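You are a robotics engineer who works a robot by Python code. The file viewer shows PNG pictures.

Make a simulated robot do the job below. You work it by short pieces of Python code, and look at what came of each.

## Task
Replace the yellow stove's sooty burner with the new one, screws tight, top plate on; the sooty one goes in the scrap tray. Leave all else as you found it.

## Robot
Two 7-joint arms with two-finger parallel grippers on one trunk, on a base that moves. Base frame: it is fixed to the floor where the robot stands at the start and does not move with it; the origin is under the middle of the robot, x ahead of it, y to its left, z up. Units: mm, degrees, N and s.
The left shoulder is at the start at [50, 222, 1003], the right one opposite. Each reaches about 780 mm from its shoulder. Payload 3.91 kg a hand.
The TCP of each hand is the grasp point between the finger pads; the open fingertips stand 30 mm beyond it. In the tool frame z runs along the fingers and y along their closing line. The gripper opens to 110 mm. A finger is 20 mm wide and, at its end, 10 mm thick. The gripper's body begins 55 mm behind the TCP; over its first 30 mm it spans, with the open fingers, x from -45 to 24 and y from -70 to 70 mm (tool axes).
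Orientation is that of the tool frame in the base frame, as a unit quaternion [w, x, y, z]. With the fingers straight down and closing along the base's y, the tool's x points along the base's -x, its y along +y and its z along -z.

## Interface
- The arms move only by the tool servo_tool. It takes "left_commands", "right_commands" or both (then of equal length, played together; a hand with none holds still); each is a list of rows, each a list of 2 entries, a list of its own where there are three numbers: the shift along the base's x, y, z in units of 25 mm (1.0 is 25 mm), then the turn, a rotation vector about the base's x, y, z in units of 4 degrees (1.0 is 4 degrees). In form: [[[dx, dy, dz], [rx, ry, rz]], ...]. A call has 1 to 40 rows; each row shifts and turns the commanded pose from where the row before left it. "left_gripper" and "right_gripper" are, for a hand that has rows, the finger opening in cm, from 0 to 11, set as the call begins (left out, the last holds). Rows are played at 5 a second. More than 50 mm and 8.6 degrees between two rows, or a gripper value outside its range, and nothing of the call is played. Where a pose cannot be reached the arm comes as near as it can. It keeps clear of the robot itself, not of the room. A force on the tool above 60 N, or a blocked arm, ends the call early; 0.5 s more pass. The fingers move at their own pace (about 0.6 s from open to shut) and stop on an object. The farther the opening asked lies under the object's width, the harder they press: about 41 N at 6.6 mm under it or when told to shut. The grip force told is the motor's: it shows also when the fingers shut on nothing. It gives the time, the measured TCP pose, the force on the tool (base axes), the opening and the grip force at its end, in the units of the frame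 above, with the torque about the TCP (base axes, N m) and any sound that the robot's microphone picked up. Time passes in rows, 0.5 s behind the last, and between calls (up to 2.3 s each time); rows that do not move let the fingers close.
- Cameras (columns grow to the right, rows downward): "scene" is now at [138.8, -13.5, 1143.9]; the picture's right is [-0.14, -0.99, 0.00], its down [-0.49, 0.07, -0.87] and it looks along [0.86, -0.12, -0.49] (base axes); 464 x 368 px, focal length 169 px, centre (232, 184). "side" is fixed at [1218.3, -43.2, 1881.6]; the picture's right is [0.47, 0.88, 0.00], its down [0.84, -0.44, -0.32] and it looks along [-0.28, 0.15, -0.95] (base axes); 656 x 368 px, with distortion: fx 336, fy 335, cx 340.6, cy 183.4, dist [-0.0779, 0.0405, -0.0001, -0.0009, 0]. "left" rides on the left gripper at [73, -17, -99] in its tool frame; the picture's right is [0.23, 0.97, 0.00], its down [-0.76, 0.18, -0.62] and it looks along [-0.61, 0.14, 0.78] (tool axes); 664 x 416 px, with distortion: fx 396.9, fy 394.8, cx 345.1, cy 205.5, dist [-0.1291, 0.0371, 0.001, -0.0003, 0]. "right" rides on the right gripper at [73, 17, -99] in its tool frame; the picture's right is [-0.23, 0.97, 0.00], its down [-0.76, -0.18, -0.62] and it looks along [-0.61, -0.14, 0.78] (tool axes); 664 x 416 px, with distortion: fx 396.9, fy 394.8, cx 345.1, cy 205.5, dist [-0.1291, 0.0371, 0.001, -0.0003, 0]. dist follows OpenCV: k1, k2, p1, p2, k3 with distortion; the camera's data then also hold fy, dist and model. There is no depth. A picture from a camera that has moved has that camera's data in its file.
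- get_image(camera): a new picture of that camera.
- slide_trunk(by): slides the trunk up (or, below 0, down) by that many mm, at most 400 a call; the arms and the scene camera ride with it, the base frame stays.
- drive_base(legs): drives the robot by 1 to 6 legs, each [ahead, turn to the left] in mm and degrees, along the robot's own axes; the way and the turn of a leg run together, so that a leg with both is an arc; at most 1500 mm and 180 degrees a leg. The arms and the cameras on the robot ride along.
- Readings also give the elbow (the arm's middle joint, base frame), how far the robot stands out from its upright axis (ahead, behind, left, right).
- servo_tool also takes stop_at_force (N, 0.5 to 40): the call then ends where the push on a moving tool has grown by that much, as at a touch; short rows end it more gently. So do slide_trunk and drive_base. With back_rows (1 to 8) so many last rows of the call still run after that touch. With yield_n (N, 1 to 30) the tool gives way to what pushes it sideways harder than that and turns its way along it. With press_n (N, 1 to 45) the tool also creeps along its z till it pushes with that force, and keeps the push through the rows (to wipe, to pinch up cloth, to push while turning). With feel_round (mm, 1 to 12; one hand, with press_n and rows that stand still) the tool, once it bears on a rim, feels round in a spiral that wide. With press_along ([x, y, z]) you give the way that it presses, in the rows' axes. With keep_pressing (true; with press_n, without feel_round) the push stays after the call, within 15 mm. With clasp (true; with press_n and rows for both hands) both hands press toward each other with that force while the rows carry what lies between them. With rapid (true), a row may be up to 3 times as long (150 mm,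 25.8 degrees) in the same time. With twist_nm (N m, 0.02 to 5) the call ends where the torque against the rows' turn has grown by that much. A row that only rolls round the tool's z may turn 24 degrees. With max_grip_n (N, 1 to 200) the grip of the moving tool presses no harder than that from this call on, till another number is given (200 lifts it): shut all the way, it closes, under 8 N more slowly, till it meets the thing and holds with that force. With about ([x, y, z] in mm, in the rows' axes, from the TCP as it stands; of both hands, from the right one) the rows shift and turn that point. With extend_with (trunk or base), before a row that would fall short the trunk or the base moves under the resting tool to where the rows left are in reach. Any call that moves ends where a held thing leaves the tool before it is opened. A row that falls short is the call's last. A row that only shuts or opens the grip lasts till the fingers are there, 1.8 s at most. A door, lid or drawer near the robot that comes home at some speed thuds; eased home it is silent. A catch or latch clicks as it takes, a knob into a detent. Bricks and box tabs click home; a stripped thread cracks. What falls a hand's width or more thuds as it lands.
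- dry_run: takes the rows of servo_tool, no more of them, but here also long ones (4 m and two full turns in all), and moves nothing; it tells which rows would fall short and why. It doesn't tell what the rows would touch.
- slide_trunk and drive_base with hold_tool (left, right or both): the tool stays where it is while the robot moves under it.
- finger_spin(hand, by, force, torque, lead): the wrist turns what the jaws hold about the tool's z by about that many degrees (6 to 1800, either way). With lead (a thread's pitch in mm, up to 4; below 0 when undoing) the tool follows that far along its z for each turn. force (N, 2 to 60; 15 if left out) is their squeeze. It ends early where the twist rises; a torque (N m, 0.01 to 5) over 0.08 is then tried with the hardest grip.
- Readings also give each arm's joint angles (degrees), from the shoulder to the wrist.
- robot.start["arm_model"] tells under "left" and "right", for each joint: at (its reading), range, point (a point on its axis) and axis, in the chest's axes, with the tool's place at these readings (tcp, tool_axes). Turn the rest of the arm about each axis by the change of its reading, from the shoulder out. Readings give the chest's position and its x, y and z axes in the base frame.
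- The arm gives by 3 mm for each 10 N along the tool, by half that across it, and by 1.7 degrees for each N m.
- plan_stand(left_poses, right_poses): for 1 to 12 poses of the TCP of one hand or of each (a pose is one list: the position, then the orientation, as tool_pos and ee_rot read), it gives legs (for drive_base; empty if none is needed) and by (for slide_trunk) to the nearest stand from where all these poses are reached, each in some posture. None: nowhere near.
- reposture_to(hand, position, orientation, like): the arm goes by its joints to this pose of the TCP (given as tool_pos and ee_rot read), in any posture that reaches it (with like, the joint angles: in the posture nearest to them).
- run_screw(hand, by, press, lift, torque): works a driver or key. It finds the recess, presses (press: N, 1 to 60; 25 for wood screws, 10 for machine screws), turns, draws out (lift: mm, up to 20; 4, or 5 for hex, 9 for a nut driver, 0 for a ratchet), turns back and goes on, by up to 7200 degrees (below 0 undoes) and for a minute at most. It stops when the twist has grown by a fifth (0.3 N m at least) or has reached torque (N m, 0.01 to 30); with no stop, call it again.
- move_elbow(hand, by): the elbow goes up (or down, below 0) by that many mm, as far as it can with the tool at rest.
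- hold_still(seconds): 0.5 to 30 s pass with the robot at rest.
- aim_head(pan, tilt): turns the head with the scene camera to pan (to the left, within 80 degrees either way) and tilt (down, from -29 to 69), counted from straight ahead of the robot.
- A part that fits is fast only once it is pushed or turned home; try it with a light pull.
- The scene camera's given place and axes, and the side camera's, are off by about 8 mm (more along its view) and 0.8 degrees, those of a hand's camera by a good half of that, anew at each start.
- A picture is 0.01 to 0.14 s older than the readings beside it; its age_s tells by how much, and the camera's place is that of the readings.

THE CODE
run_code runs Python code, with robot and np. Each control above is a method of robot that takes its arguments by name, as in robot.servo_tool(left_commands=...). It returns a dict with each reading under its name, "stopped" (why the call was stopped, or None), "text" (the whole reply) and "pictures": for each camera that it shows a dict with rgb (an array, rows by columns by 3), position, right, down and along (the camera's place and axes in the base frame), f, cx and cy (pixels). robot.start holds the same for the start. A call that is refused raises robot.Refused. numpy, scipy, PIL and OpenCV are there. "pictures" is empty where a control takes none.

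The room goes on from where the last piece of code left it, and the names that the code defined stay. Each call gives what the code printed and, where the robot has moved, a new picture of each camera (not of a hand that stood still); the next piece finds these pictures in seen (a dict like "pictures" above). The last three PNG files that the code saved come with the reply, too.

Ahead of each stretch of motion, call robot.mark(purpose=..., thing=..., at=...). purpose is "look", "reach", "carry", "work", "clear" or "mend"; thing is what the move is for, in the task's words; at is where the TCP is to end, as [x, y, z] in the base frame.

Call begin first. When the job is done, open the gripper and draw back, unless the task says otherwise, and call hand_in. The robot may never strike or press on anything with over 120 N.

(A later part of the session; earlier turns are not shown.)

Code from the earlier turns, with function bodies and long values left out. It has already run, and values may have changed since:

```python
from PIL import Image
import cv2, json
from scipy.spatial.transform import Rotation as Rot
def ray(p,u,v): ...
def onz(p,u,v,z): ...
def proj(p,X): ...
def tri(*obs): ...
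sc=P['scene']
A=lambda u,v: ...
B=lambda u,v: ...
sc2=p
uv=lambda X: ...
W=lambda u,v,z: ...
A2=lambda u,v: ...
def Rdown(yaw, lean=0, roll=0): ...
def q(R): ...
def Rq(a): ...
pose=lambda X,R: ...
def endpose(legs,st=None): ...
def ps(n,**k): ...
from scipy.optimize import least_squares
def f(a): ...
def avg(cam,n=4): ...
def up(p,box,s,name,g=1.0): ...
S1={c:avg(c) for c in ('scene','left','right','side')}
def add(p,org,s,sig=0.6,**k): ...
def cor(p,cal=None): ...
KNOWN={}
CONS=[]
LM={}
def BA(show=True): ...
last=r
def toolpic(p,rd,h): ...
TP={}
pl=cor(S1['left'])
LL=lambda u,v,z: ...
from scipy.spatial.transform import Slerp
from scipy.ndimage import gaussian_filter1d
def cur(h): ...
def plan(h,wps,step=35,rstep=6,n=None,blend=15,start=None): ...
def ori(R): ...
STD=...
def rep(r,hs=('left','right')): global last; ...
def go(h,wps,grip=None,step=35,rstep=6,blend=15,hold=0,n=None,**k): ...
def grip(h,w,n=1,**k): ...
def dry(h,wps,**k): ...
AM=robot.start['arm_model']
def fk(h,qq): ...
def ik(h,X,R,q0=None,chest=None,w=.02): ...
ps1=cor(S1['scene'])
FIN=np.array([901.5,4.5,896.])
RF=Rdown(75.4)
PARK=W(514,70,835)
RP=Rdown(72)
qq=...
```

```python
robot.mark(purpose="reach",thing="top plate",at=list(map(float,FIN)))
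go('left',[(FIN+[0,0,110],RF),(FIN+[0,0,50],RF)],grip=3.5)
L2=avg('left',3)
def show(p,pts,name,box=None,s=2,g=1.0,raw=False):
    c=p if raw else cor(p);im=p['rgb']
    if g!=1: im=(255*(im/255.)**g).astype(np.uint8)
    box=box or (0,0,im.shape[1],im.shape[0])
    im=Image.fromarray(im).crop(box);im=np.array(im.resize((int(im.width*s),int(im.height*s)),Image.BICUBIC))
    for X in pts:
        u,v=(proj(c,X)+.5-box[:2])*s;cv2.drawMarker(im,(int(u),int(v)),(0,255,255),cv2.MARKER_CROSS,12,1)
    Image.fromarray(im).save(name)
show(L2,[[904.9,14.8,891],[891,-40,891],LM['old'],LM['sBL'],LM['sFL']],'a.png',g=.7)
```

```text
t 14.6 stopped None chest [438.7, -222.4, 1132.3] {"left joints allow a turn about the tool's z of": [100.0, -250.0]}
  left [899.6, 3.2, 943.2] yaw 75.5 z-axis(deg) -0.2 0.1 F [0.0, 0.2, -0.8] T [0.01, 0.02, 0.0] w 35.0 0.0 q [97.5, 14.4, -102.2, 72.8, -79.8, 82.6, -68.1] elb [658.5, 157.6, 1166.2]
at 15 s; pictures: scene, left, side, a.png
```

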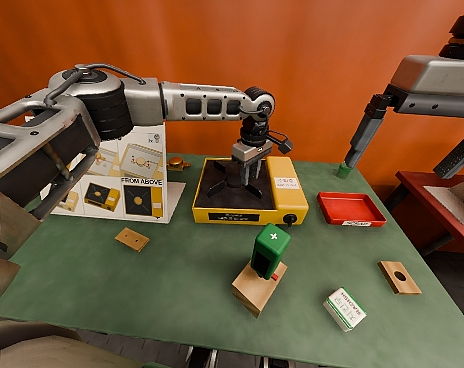

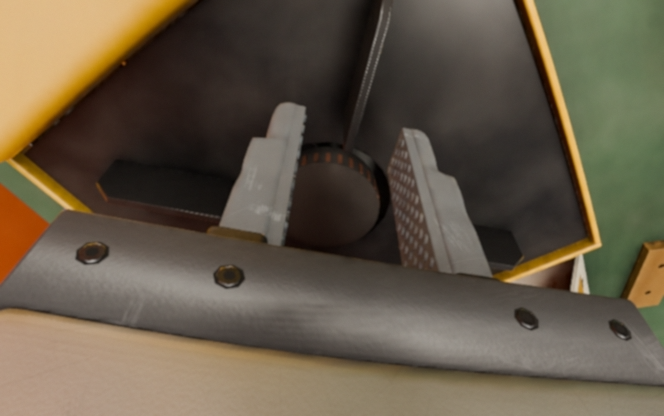

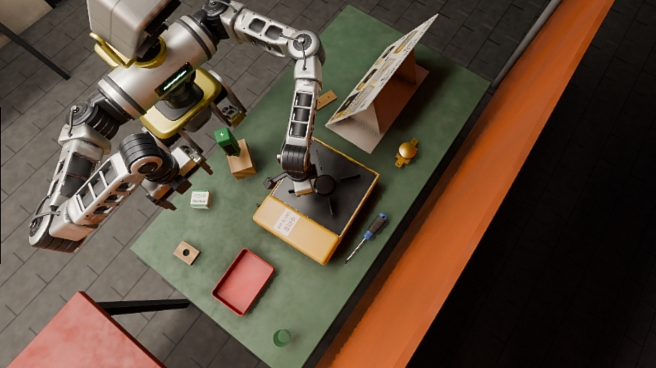

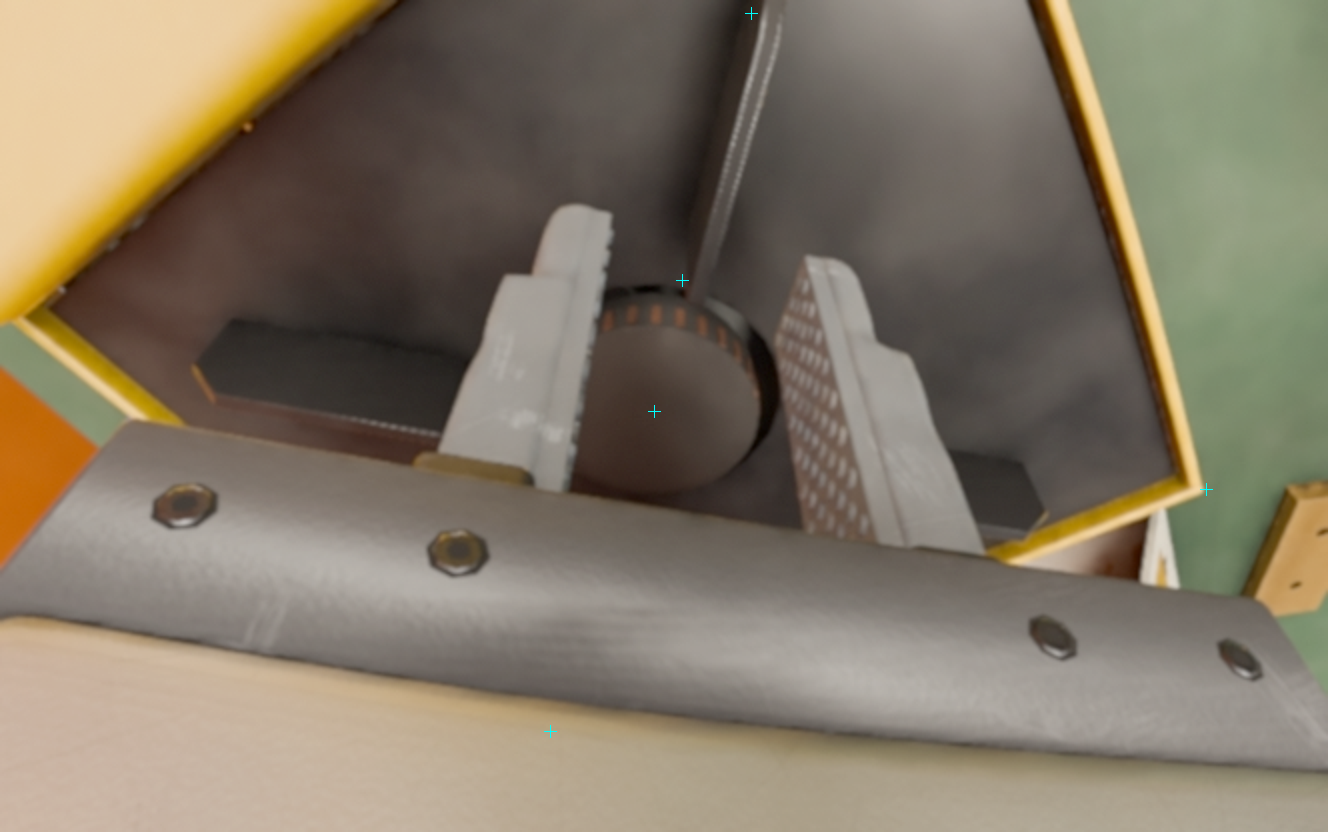

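```python
add(L2,(0,0),2,1.0,sFL=(1203,492),h2=(1322,531),h1=(1296,585))
BA(['sFL','h1','h2','old'])
c=cor(L2)
a=onz(c,702/2-.5,280/2-.5,891);b=onz(c,774/2-.5,10/2-.5,891);print(a,b,np.degrees(np.arctan2(*(a-b)[1::-1])))
print(onz(c,697/2-.5,300/2-.5,891))
def tcp_from_cam(p):
    h=p['cam'];M=np.array([p['right'],p['down'],p['along']]).T;T=np.array([TP[h]['right'],TP[h]['down'],TP[h]['along']]).T
    R=M@T.T;return p['position']-R@TP[h]['position'],Rot.from_matrix(R)
print(tcp_from_cam(L2)[0],ori(tcp_from_cam(L2)[1]),tcp_from_cam(S1['left'])[0])
print([onz(c,u/2-.5,v/2-.5,z) for u,v,z in((232,320,862.5),(194,369,882),(214,402,891),(438,434,891),(1020,462,862.5),(1047,515,882))])
```

```text
sFL [742.3 101.4 874. ] uv [ 707.4 -246.6] +- [0.9 0.9 1.2]
h1 [598.3 238.9 807.4] uv [641.5 -58.7] +- [1.3 1.  1.2]
h2 [604.4 198.9 807.4] uv [628.8 -97.2] +- [1.3 0.9 1.2]
old [914.5  63.1 876.6] uv [ 843.5 -358.9] +- [1.5 1.1 2.3]
scene [-2.64, 5.91, -6.02, -0.81, 0.13, -0.22] [1.98, 2.13, 1.48, 0.21, 0.17, 0.16]
side [1.61, 1.95, 1.21, -0.71, 0.15, 0.34] [4.05, 3.93, 3.35, 0.21, 0.2, 0.17]
left [-1.93, 3.83, -1.06, 0.22, 0.3, 0.02] [0.61, 0.51, 0.55, 0.17, 0.17, 0.14]
right [2.03, 0.2, 12.32, -0.68, 0.02, 0.17] [0.63, 0.64, 0.47, 0.24, 0.21, 0.14]
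  big h1 scene [ 138.8  -13.5 1143.9] [-1.1  0.9]
  big fFLi scene [ 551.6 -159.2 1253.7] [0.2 1.7]
[900.7  14.9 891. ] [887.  -40.6 891. ] 76.12449075328777
[901.9  19.9 891. ]
[902.    3.4 941.8] yaw 75.5 z-axis(deg) -0.2 0.1 [ 754.    28.8 1159.2]
[array([1030.2,   38. ,  862.5]), array([1032.7,   40.8,  882. ]), array([1024.3,   45. ,  891. ]), array([968.2,  57. , 891. ]), array([800.7,  97.2, 862.5]), array([797.7, 101.3, 882. ])]
at 15 s; pictures: none, as the robot has not moved
```

```python
print(last['pictures'].keys())
for p in (last['pictures'].get('left'),seen['left'],L2):
    if p: p=dict(p,cam='left');print(tcp_from_cam(p)[0])
def fkb(h,r=None):
    r=r or last;c=np.array(r['chest position']);Cm=np.array(r['chest axes']).T;return Cm@fk(h,r[h+'_joint angles'])[0]+c
print(fkb('left'),fkb('right'),last['right_tool_pos'],tcp_from_cam(avg('right',1))[0],tcp_from_cam(S1['right'])[0])
print(robot.get_image(camera='left')['text'])
```

```text
dict_keys([])
[902.    3.4 941.8]
[902.    3.4 941.8]
[901.7   3.7 941.7] [ 840.7 -255.  1130.8] [837.8, -255.2, 1131.8] [ 837.5 -255.3 1131.5] [ 837.5 -255.3 1131.5]
taken
at 15 s; pictures: none, as the robot has not moved
```

```python
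def cur(h):
    p=dict(robot.get_image(camera=h)['pictures'][h],cam=h);X,R=tcp_from_cam(p);return X,R
RF=Rdown(75.9);FIN=np.array([898.6,6.3,897.])
go('left',[(FIN,RF)],step=12,stop_at_force=8)
print(cur('left')[0])
L3=avg('left',2)
c=cor(L3)
show(L3,[a,b,LM['sFL']],'a.png',g=.7)
```

```text
t 17.0 stopped None chest [438.7, -222.4, 1132.3] {"left joints allow a turn about the tool's z of": [100.0, -240.0]}
  left [898.4, 6.8, 903.8] yaw 75.8 z-axis(deg) 0.3 0.1 F [0.7, 0.3, -1.0] T [-0.01, -0.03, 0.01] w 35.0 0.0 q [93.6, 15.0, -104.0, 73.4, -82.9, 78.3, -67.6] elb [661.2, 160.9, 1146.7]
[900.1   7.  900.1]
at 17 s; pictures: scene, left, side, a.png
```

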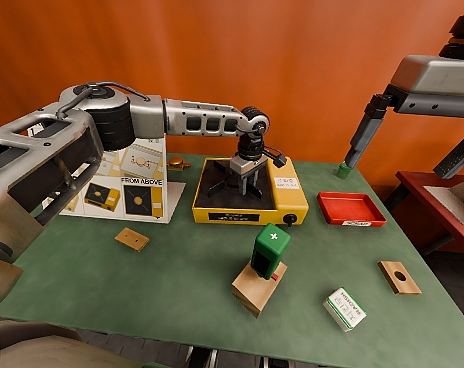

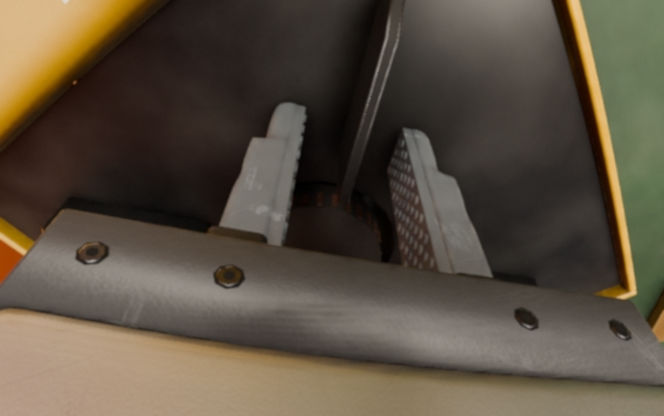

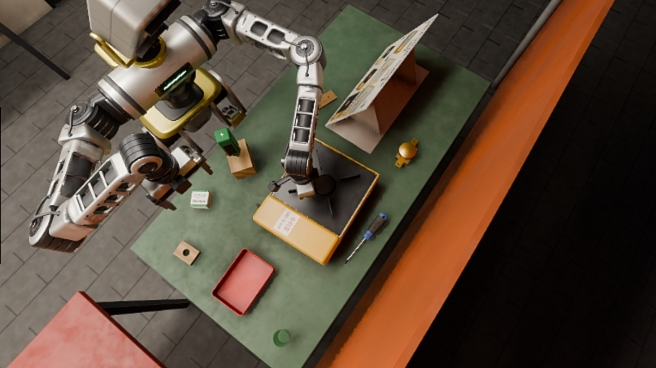

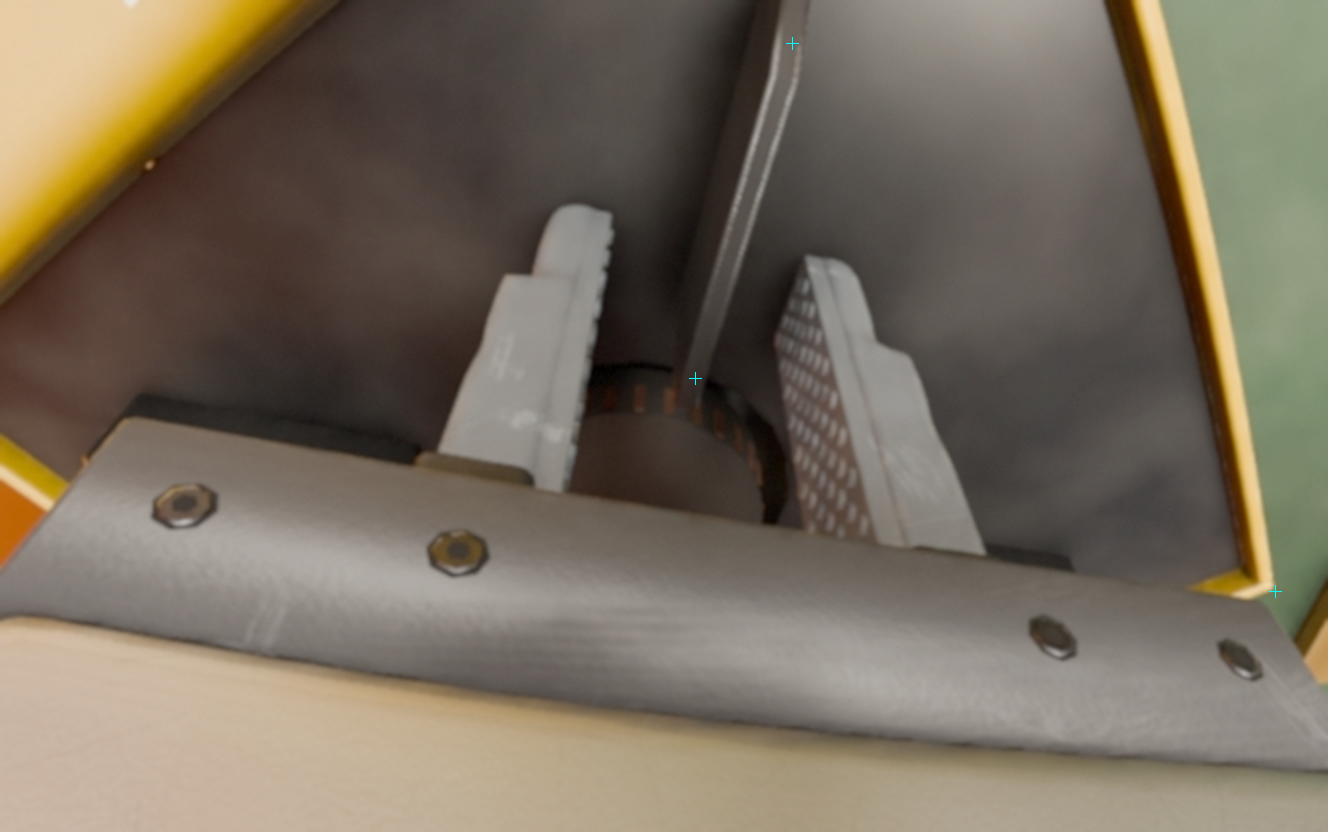

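```python
def rel(h,d,n=2,rot=(0,0,0),hold=0,grip=None,**k):
    rows=[[[float(x)/25/n for x in d],[float(x)/4/n for x in rot]]]*n+[[[0,0,0],[0,0,0]]]*hold
    if grip is not None: k[h+'_gripper']=grip
    return rep(robot.servo_tool(**{h+'_commands':rows},**k),(h,))
rel('left',[-1,0,-3],1)
grip('left',0,3)
G0=cur('left');print(G0[0],ori(G0[1]))
L4=avg('left',3)
```

```text
t 17.4 stopped None chest [438.4, -222.4, 1132.4] {"left joints allow a turn about the tool's z of": [100.0, -240.0]}
  left [898.2, 6.8, 903.7] yaw 75.9 z-axis(deg) 0.4 -0.1 F [2.3, 1.5, 6.3] T [0.05, 0.09, -0.02] w 35.0 0.0 q [93.6, 15.1, -104.0, 73.6, -83.1, 78.2, -67.4] elb [658.0, 159.5, 1149.2]
t 18.4 stopped None chest [438.2, -222.5, 1132.3] {'left_mean force': [-0.45, 0.94, 6.23], 'right_mean force': [0.01, 0.4, 0.0], "left joints allow a turn about the tool's z of": [100.0, -240.0]}
  left [896.0, 6.3, 901.6] yaw 75.1 z-axis(deg) 0.1 0.1 F [-1.0, 1.3, 6.9] T [0.04, 0.2, -0.28] w 3.8 41.0 q [93.6, 15.0, -104.0, 73.6, -82.9, 78.4, -67.9] elb [659.0, 160.1, 1145.5]
[896.4   8.1 901.3] yaw 75.3 z-axis(deg) 0.2 0.1
at 18 s; pictures: scene, left, side
```

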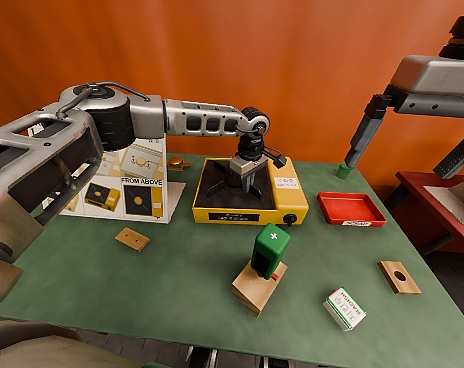

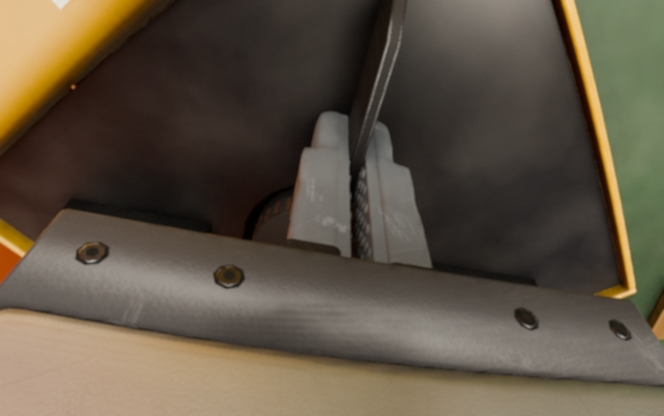

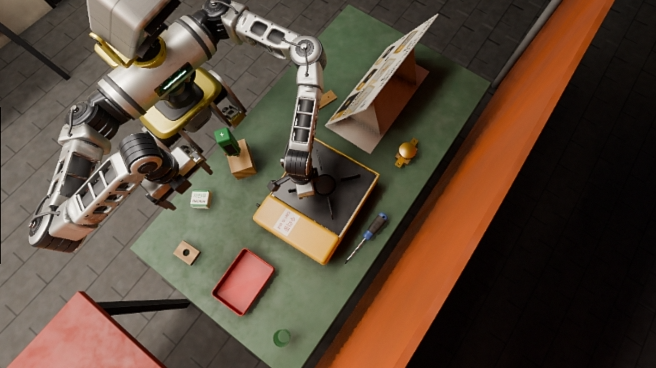

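```python
robot.mark(purpose="carry",thing="top plate",at=list(map(float,PARK)))
go('left',[(G0[0]+[0,0,65],None)],step=12)
L5=avg('left',2);print(cur('left')[0])
```

```text
t 20.3 stopped None chest [438.9, -222.2, 1132.3] {"left joints allow a turn about the tool's z of": [100.0, -250.0]}
  left [896.9, 9.5, 961.6] yaw 75.9 z-axis(deg) 0.1 -0.2 F [0.3, 0.1, -3.7] T [-0.22, 0.07, 0.03] w 3.8 40.9 q [99.1, 16.0, -100.6, 74.5, -79.4, 84.3, -67.6] elb [653.6, 162.6, 1176.0]
[897.9   7.8 962.9]
at 20 s; pictures: scene, left, side
```

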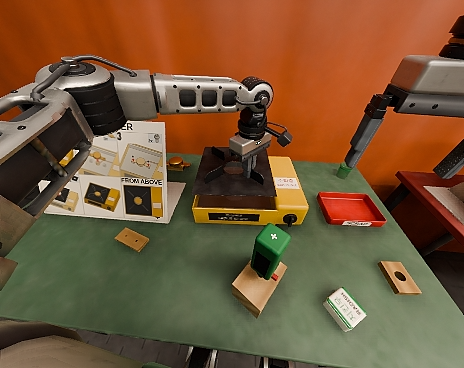

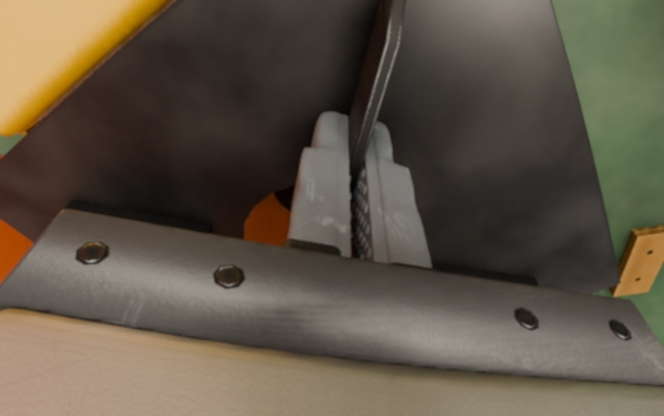

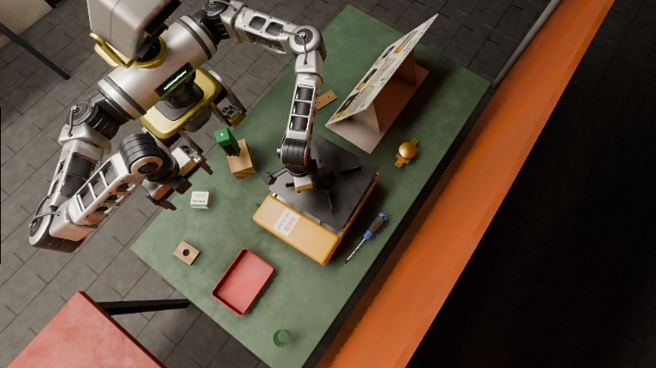

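```python
RP=Rdown(72.3);PARK=W(516,72,835)
go('left',[(W(775,-395,1092),None),(W(610,-300,1092),None),(W(555,-100,1030),RP),(W(516,72,940),RP),(PARK+[0,0,28],RP)],step=30,blend=25)
print(cur('left')[0])
up(avg('side',2),(240,0,440,150),6,'a.png')
```

```text
t 26.8 stopped None chest [436.9, -222.7, 1134.2] {"left joints allow a turn about the tool's z of": [40.0, -310.0]}
  left [424.7, 297.5, 863.3] yaw 72.0 z-axis(deg) -0.0 0.3 F [0.6, -0.3, -3.8] T [-0.2, 0.09, -0.01] w 3.8 41.3 q [96.6, 127.0, -110.8, 125.3, -102.7, 79.7, -128.4] elb [167.7, 178.7, 1106.0]
[424.3 296.4 862.7]
at 27 s; pictures: scene, left, side, a.png
```

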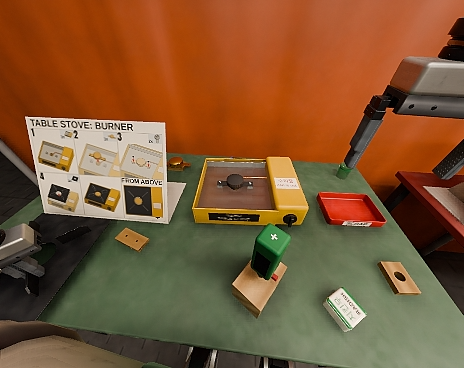

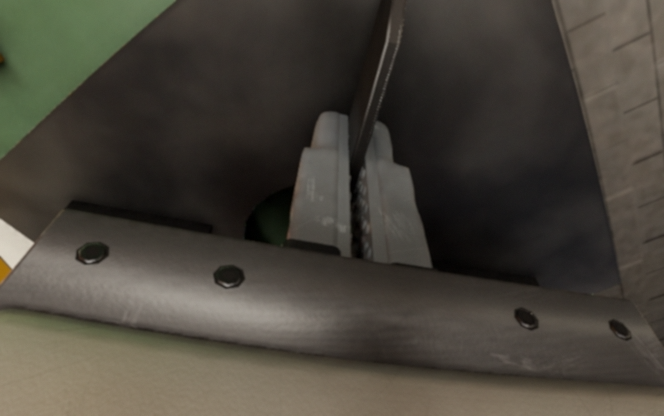

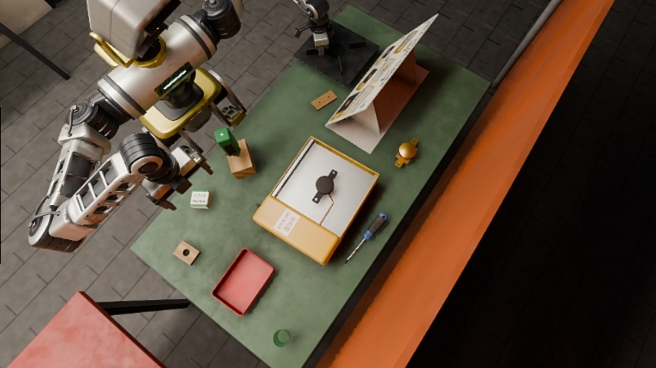

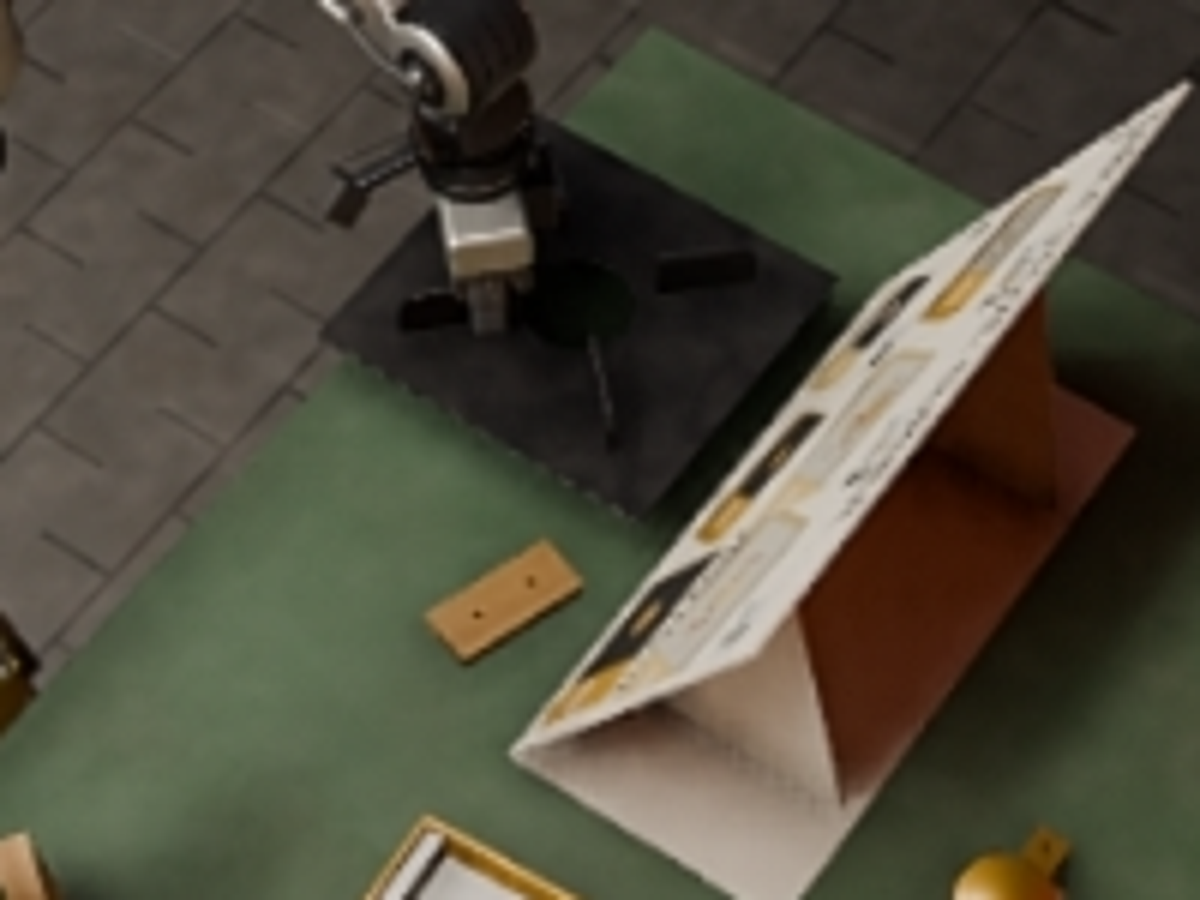

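```python
cs=cor(S1['side'])
print([uv(onz(cs,240+u/6-.5,v/6-.5,832)) for u,v in((320,333),(640,517),(838,277))])
rel('left',[0,0,-40],10,stop_at_force=4)
print(cur('left')[0])
```

```text
[array([436.4,   0.1, 832. ]), array([679.5,   2.5, 832. ]), array([680.6, 224. , 832. ])]
t 29.2 stopped stopped in row 10 (left hand): the force on the tool changed by as much as was asked; the commanded pose now lies on the row's line, as far along as the tool got chest [436.9, -222.8, 1134.5] {"left joints allow a turn about the tool's z of": [40.0, -310.0], 'stopped in row 10 (left hand)': "the force on the tool changed by as much as was asked; the commanded pose now lies on the row's line, as far along as the tool got"}
  left [424.7, 295.7, 832.7] yaw 72.0 z-axis(deg) -0.0 0.4 F [0.1, -0.1, -4.3] T [-0.23, 0.08, -0.02] w 3.8 40.7 q [96.8, 125.2, -117.5, 123.3, -106.2, 73.9, -127.2] elb [172.0, 188.9, 1107.8]
[425.8 296.7 830.4]
at 29 s; pictures: scene, left, side
```

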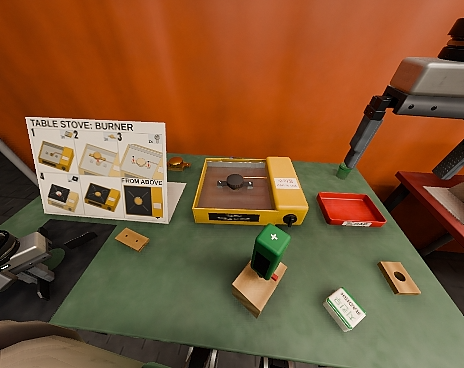

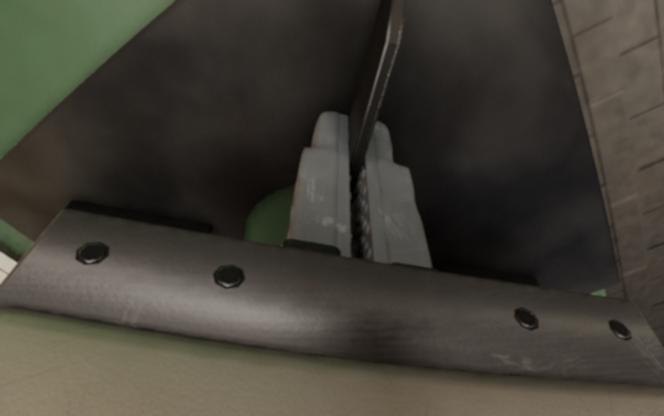

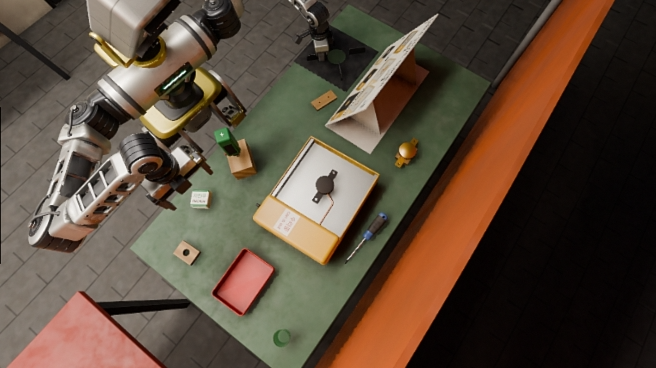

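```python
G1=cur('left');L6=avg('left',2)
robot.mark(purpose="clear",thing="top plate",at=list(map(float,G1[0]+[0,0,70])))
grip('left',3.5,1)
L7=avg('left',2);G2=cur('left');print(G2[0],ori(G2[1]))
S2={c:avg(c) for c in ('scene','right','side')}
up(S2['scene'],(225,215,300,322),10,'a.png',.7)
up(S2['side'],(205,120,265,185),16,'b.png',.7)
up(S2['side'],(295,155,355,215),16,'c.png',.7)
```

```text
t 29.9 stopped None chest [436.9, -222.9, 1134.6] {'left_mean force': [0.02, 0.11, -1.47], 'right_mean force': [-0.11, -0.2, -0.15], "left joints allow a turn about the tool's z of": [40.0, -310.0]}
  left [425.0, 296.0, 832.6] yaw 72.0 z-axis(deg) 0.1 0.4 F [0.1, 0.5, 0.6] T [0.02, -0.02, 0.0] w 34.9 0.1 q [96.8, 125.1, -117.6, 123.2, -106.1, 73.7, -127.3] elb [172.0, 188.9, 1107.8]
[426.1 297.  830.4] yaw 72.0 z-axis(deg) 0.1 0.4
at 30 s; pictures: scene, left, side, a.png, b.png, c.png
```

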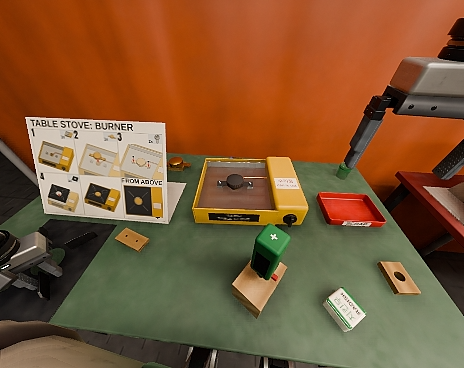

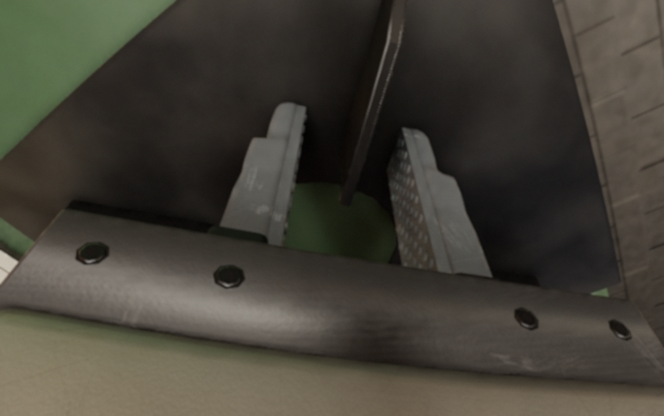

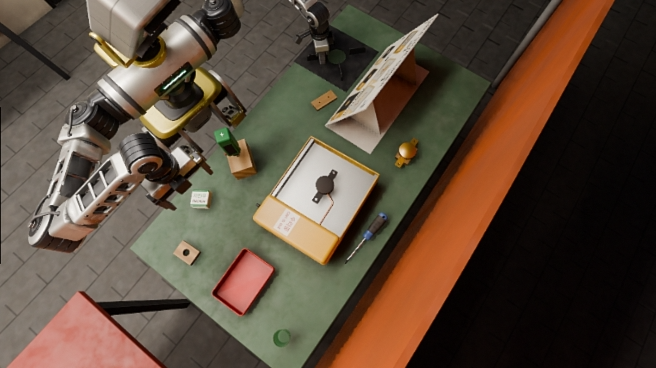

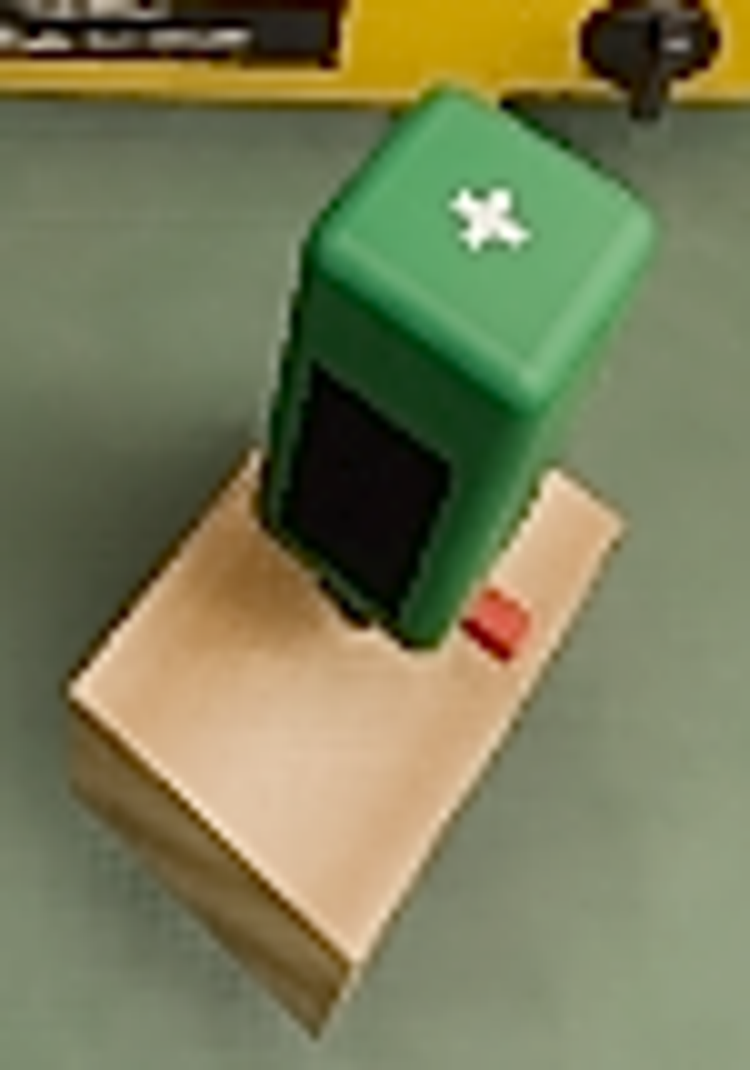

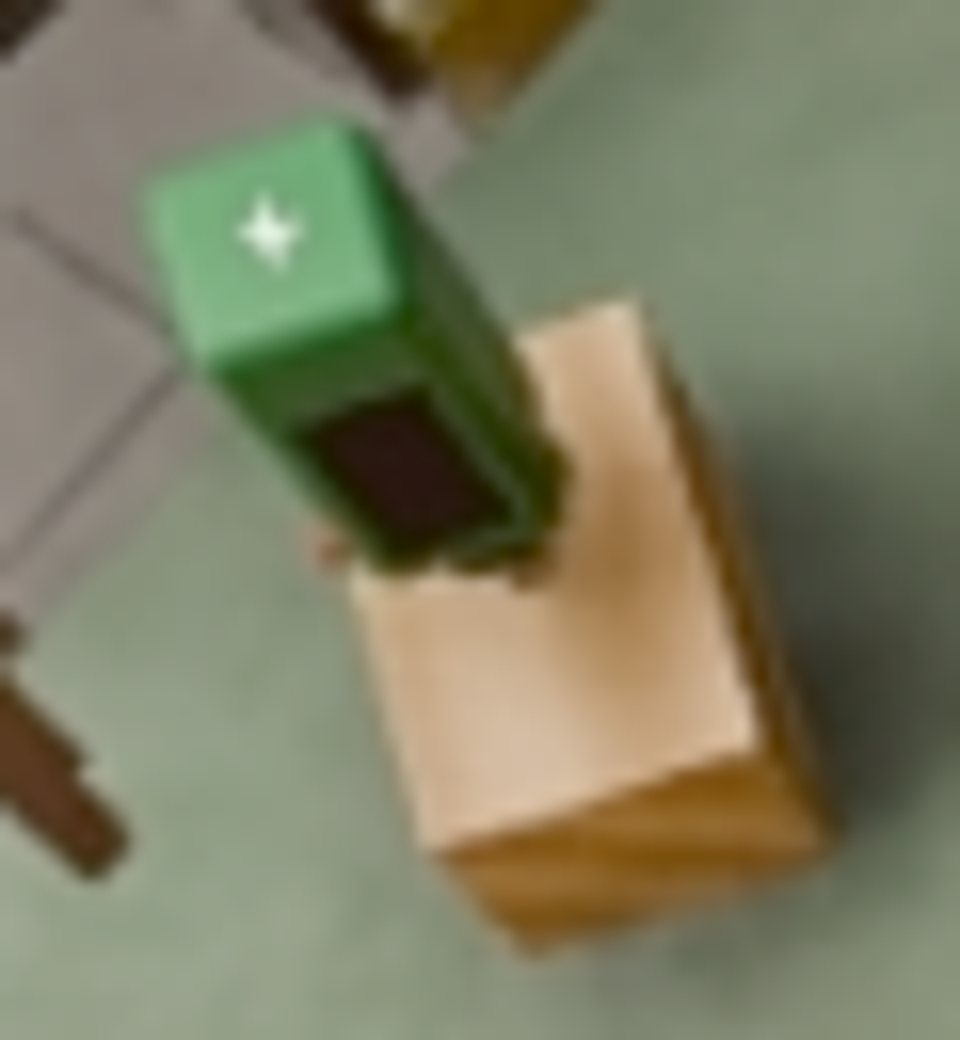

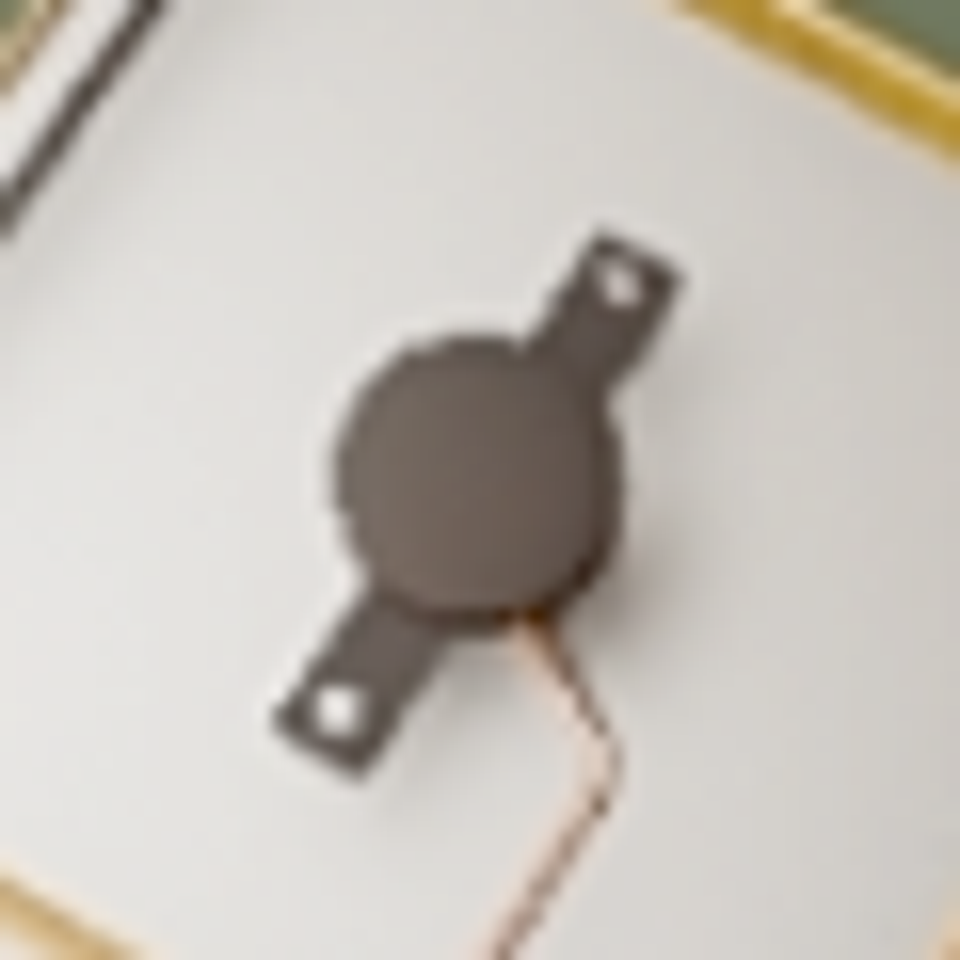

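```python
add(S2['scene'],(225,215),10,.5,drv=(486,218),bA=(68,692),bB=(355,970),bC=(629,521))
add(S2['side'],(205,120),16,.4,bA=(634,293),bC=(425,858),bD=(762,748))
add(sc2,(290,150),10,.6,bA=(222,618),bB=(470,668),bD=(212,482),bC=(432,508),bH=(330,562))
BA(['drv','bA','bB','bC','bD'])
c=cor(S2['scene'])
T=[onz(c,225+u/10-.5,215+v/10-.5,1021) for u,v in((441,76),(667,222),(532,420),(298,250))]
print(T,np.mean(T,0));print([(np.linalg.norm(T[i]-T[i-1]),np.degrees(np.arctan2(*(T[i]-T[i-1])[1::-1]))) for i in range(4)])
print('bar',tri((c,225+51.5-.5,215+63.5-.5),(cor(sc2),290+46.5-.5,150+47-.5),(cor(S2['side']),205+315/16-.5,120+550/16-.5)))
for z in (870,880,890): print(onz(cor(sc2),290+33-.5,150+56.2-.5,z))
up(S2['scene'],(205,165,270,200),16,'a.png',.7)
up(S2['right'],(564,70,664,200),8,'b.png',.7)
up(sc,(225,120,275,200),12,'c.png',.7)
```

```text
drv [ 689.3 -141.9 1024.2] uv [ 549.7 -439.4] +- [1.6 1.1 1.5]
bA [641.5 -98.3 867.4] uv [ 527.  -378.9] +- [1.5 1.2 2. ]
bB [ 631.  -168.3  867.9] uv [ 485.8 -436.4] +- [1.8 1.3 2.7]
bC [ 737.3 -184.1  867.5] uv [ 573.3 -498.8] +- [1.6 1.2 2.2]
bD [ 747.5 -113.8  865.5] uv [ 614.4 -440.8] +- [2.  1.4 2.5]
scene [-2.92, 5.67, -5.75, -0.84, 0.15, -0.17] [1.84, 2.04, 1.46, 0.21, 0.15, 0.15]
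side [2.23, 2.19, 0.92, -0.7, 0.1, 0.34] [4.04, 3.92, 3.27, 0.2, 0.2, 0.16]
left [-1.94, 3.85, -1.09, 0.22, 0.3, 0.04] [0.59, 0.51, 0.55, 0.17, 0.17, 0.14]
right [2.05, 0.29, 12.33, -0.65, 0.01, 0.18] [0.62, 0.64, 0.47, 0.24, 0.21, 0.14]
  big h1 scene [ 138.8  -13.5 1143.9] [-1.1  0.9]
  big fFLi scene [ 551.6 -159.2 1253.7] [0.2 1.7]
[array([ 711.5, -125.6, 1021. ]), array([ 705.7, -165.2, 1021. ]), array([ 665.7, -159.2, 1021. ]), array([ 671.2, -120.1, 1021. ])] [ 688.5 -142.5 1021. ]
[(np.float64(40.70613659216155), np.float64(-7.83914352265567)), (np.float64(40.03792899818451), np.float64(-98.37461098401833)), (np.float64(40.36773727905313), np.float64(171.38223994463976)), (np.float64(39.48763619235304), np.float64(82.11435375220934))]
bar (array([ 685.8, -171.9,  907.9]), [1.6, 0.7, 1.3])
[ 685.7 -139.7  870. ]
[ 666.2 -133.9  880. ]
[ 646.7 -128.   890. ]
at 30 s; pictures: a.png, b.png, c.png
```

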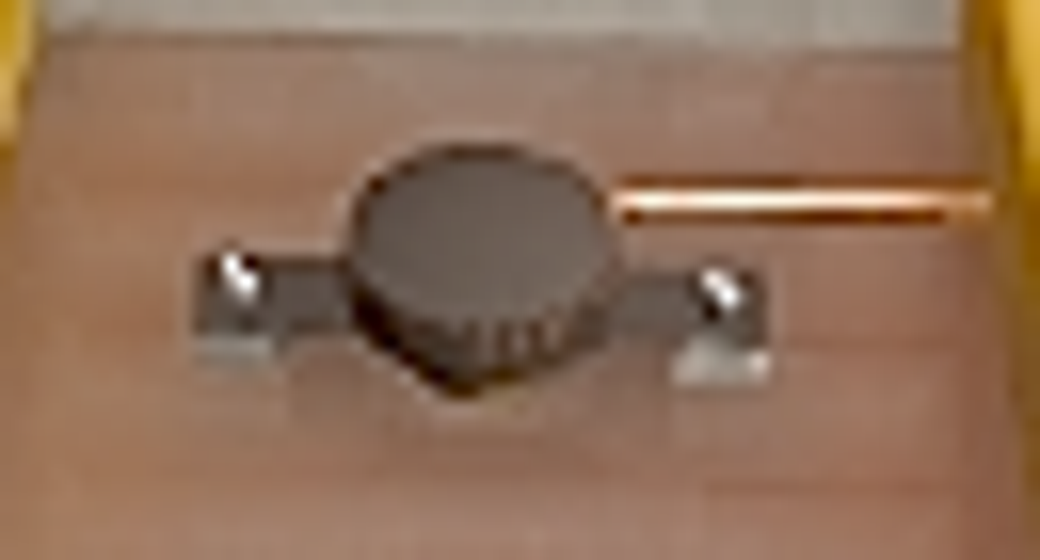

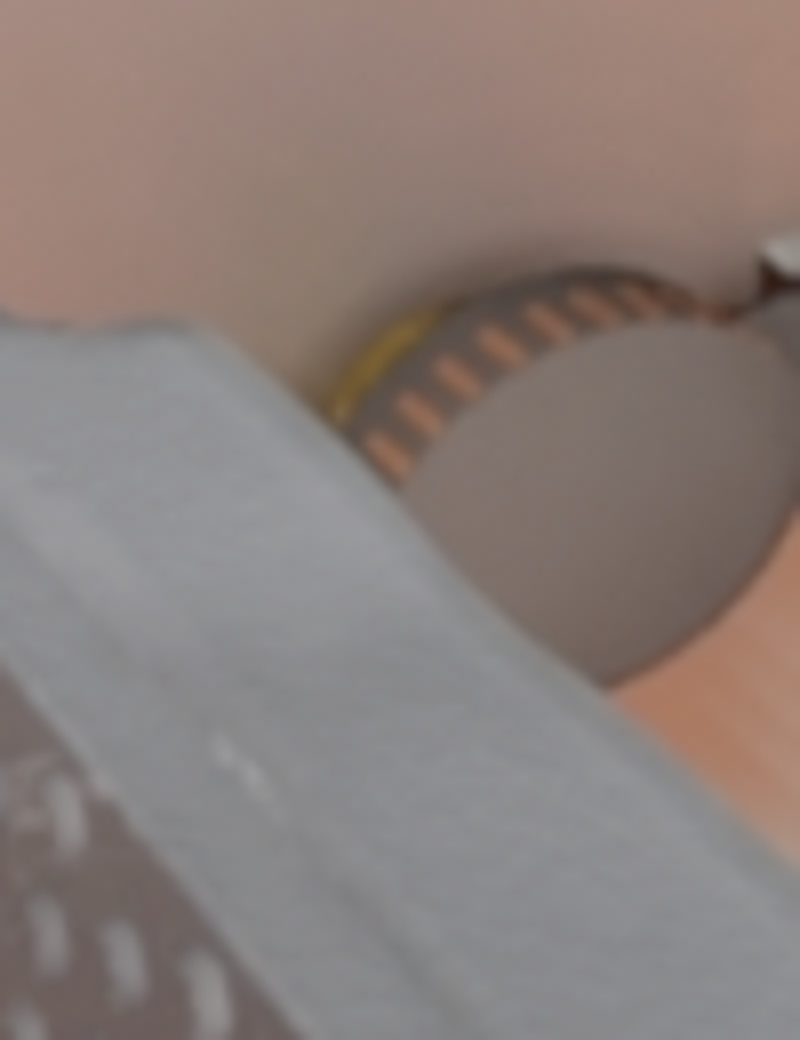

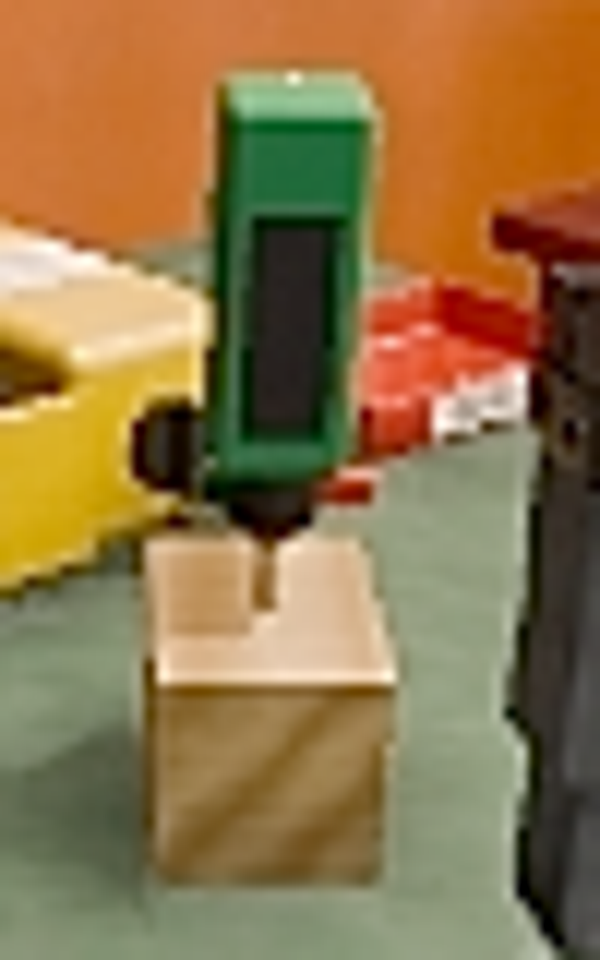

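```python
add(S2['scene'],(205,165),16,.6,sc1=(235,275),sc2=(717,291))
add(S2['side'],(295,155),16,.4,sc1=(617,283),sc2=(340,708))
BA(['sc1','sc2'])
DR=np.array([689,-142,994.]);RD=Rdown(-8.3)
wp=[(G2[0]+[0,0,70],None),(W(570,-80,1010),Rdown(55)),(W(570,-300,1085),Rdown(15)),(DR+[0,0,88],RD)]
dry('left',wp+[(DR,RD),(DR+[0,0,100],RD),(LM['sc1']+[0,0,250],Rdown(20)),(LM['sc2']+[0,0,190],Rdown(20))])
```

```text
sc1 [887.9 108.6 861.8] uv [ 840.5 -306.3] +- [1.6 1.6 2.9]
sc2 [940.8  19.3 861. ] uv [ 847.  -409.9] +- [1.6 1.4 2.9]
scene [-2.89, 5.71, -5.76, -0.84, 0.15, -0.16] [1.84, 2.04, 1.46, 0.21, 0.15, 0.15]
side [2.4, 2.07, 0.81, -0.7, 0.1, 0.33] [4.05, 3.91, 3.27, 0.2, 0.2, 0.16]
left [-1.95, 3.85, -1.09, 0.22, 0.31, 0.04] [0.59, 0.51, 0.55, 0.17, 0.17, 0.14]
right [2.06, 0.29, 12.34, -0.64, 0.0, 0.17] [0.62, 0.64, 0.47, 0.24, 0.21, 0.14]
  big h1 scene [ 138.8  -13.5 1143.9] [-1.1  0.9]
  big fFLi scene [ 551.6 -159.2 1253.7] [0.2 1.7]
every row is in reach
at 30 s; pictures: scene, side
```

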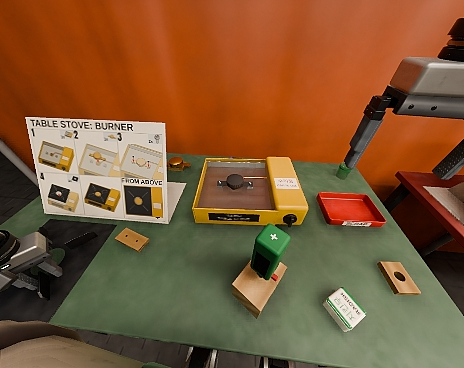

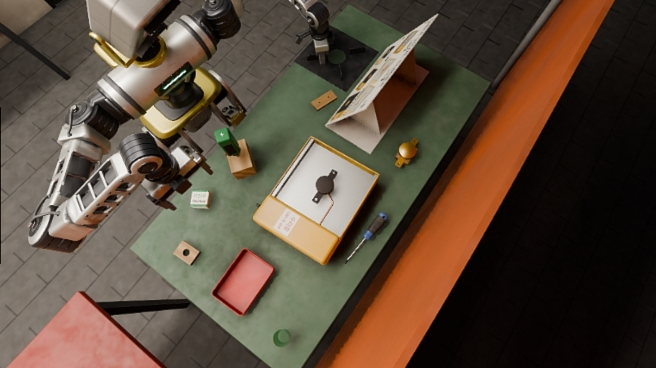

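```python
robot.mark(purpose="reach",thing="electric screwdriver",at=list(map(float,DR)))
go('left',wp,grip=7,blend=20)
L8=avg('left',3);X,R=cur('left');print(X,ori(R))
show(L8,[LM[k] for k in('drv','bA','bB','bC','bD')]+T,'a.png',g=.7)
```

```text
t 34.5 stopped None chest [436.9, -222.9, 1134.2] {"left joints allow a turn about the tool's z of": [70.0, -260.0]}
  left [689.5, -143.7, 1083.0] yaw -8.0 z-axis(deg) -0.3 0.4 F [0.5, 0.2, 0.2] T [0.02, -0.01, 0.02] w 69.8 0.0 q [110.5, 11.9, -79.3, 114.7, -65.1, 95.0, -102.9] elb [645.9, 140.8, 1237.7]
[ 688.6 -141.9 1081.9] yaw -7.9 z-axis(deg) -0.4 0.4
at 34 s; pictures: scene, left, side, a.png
```

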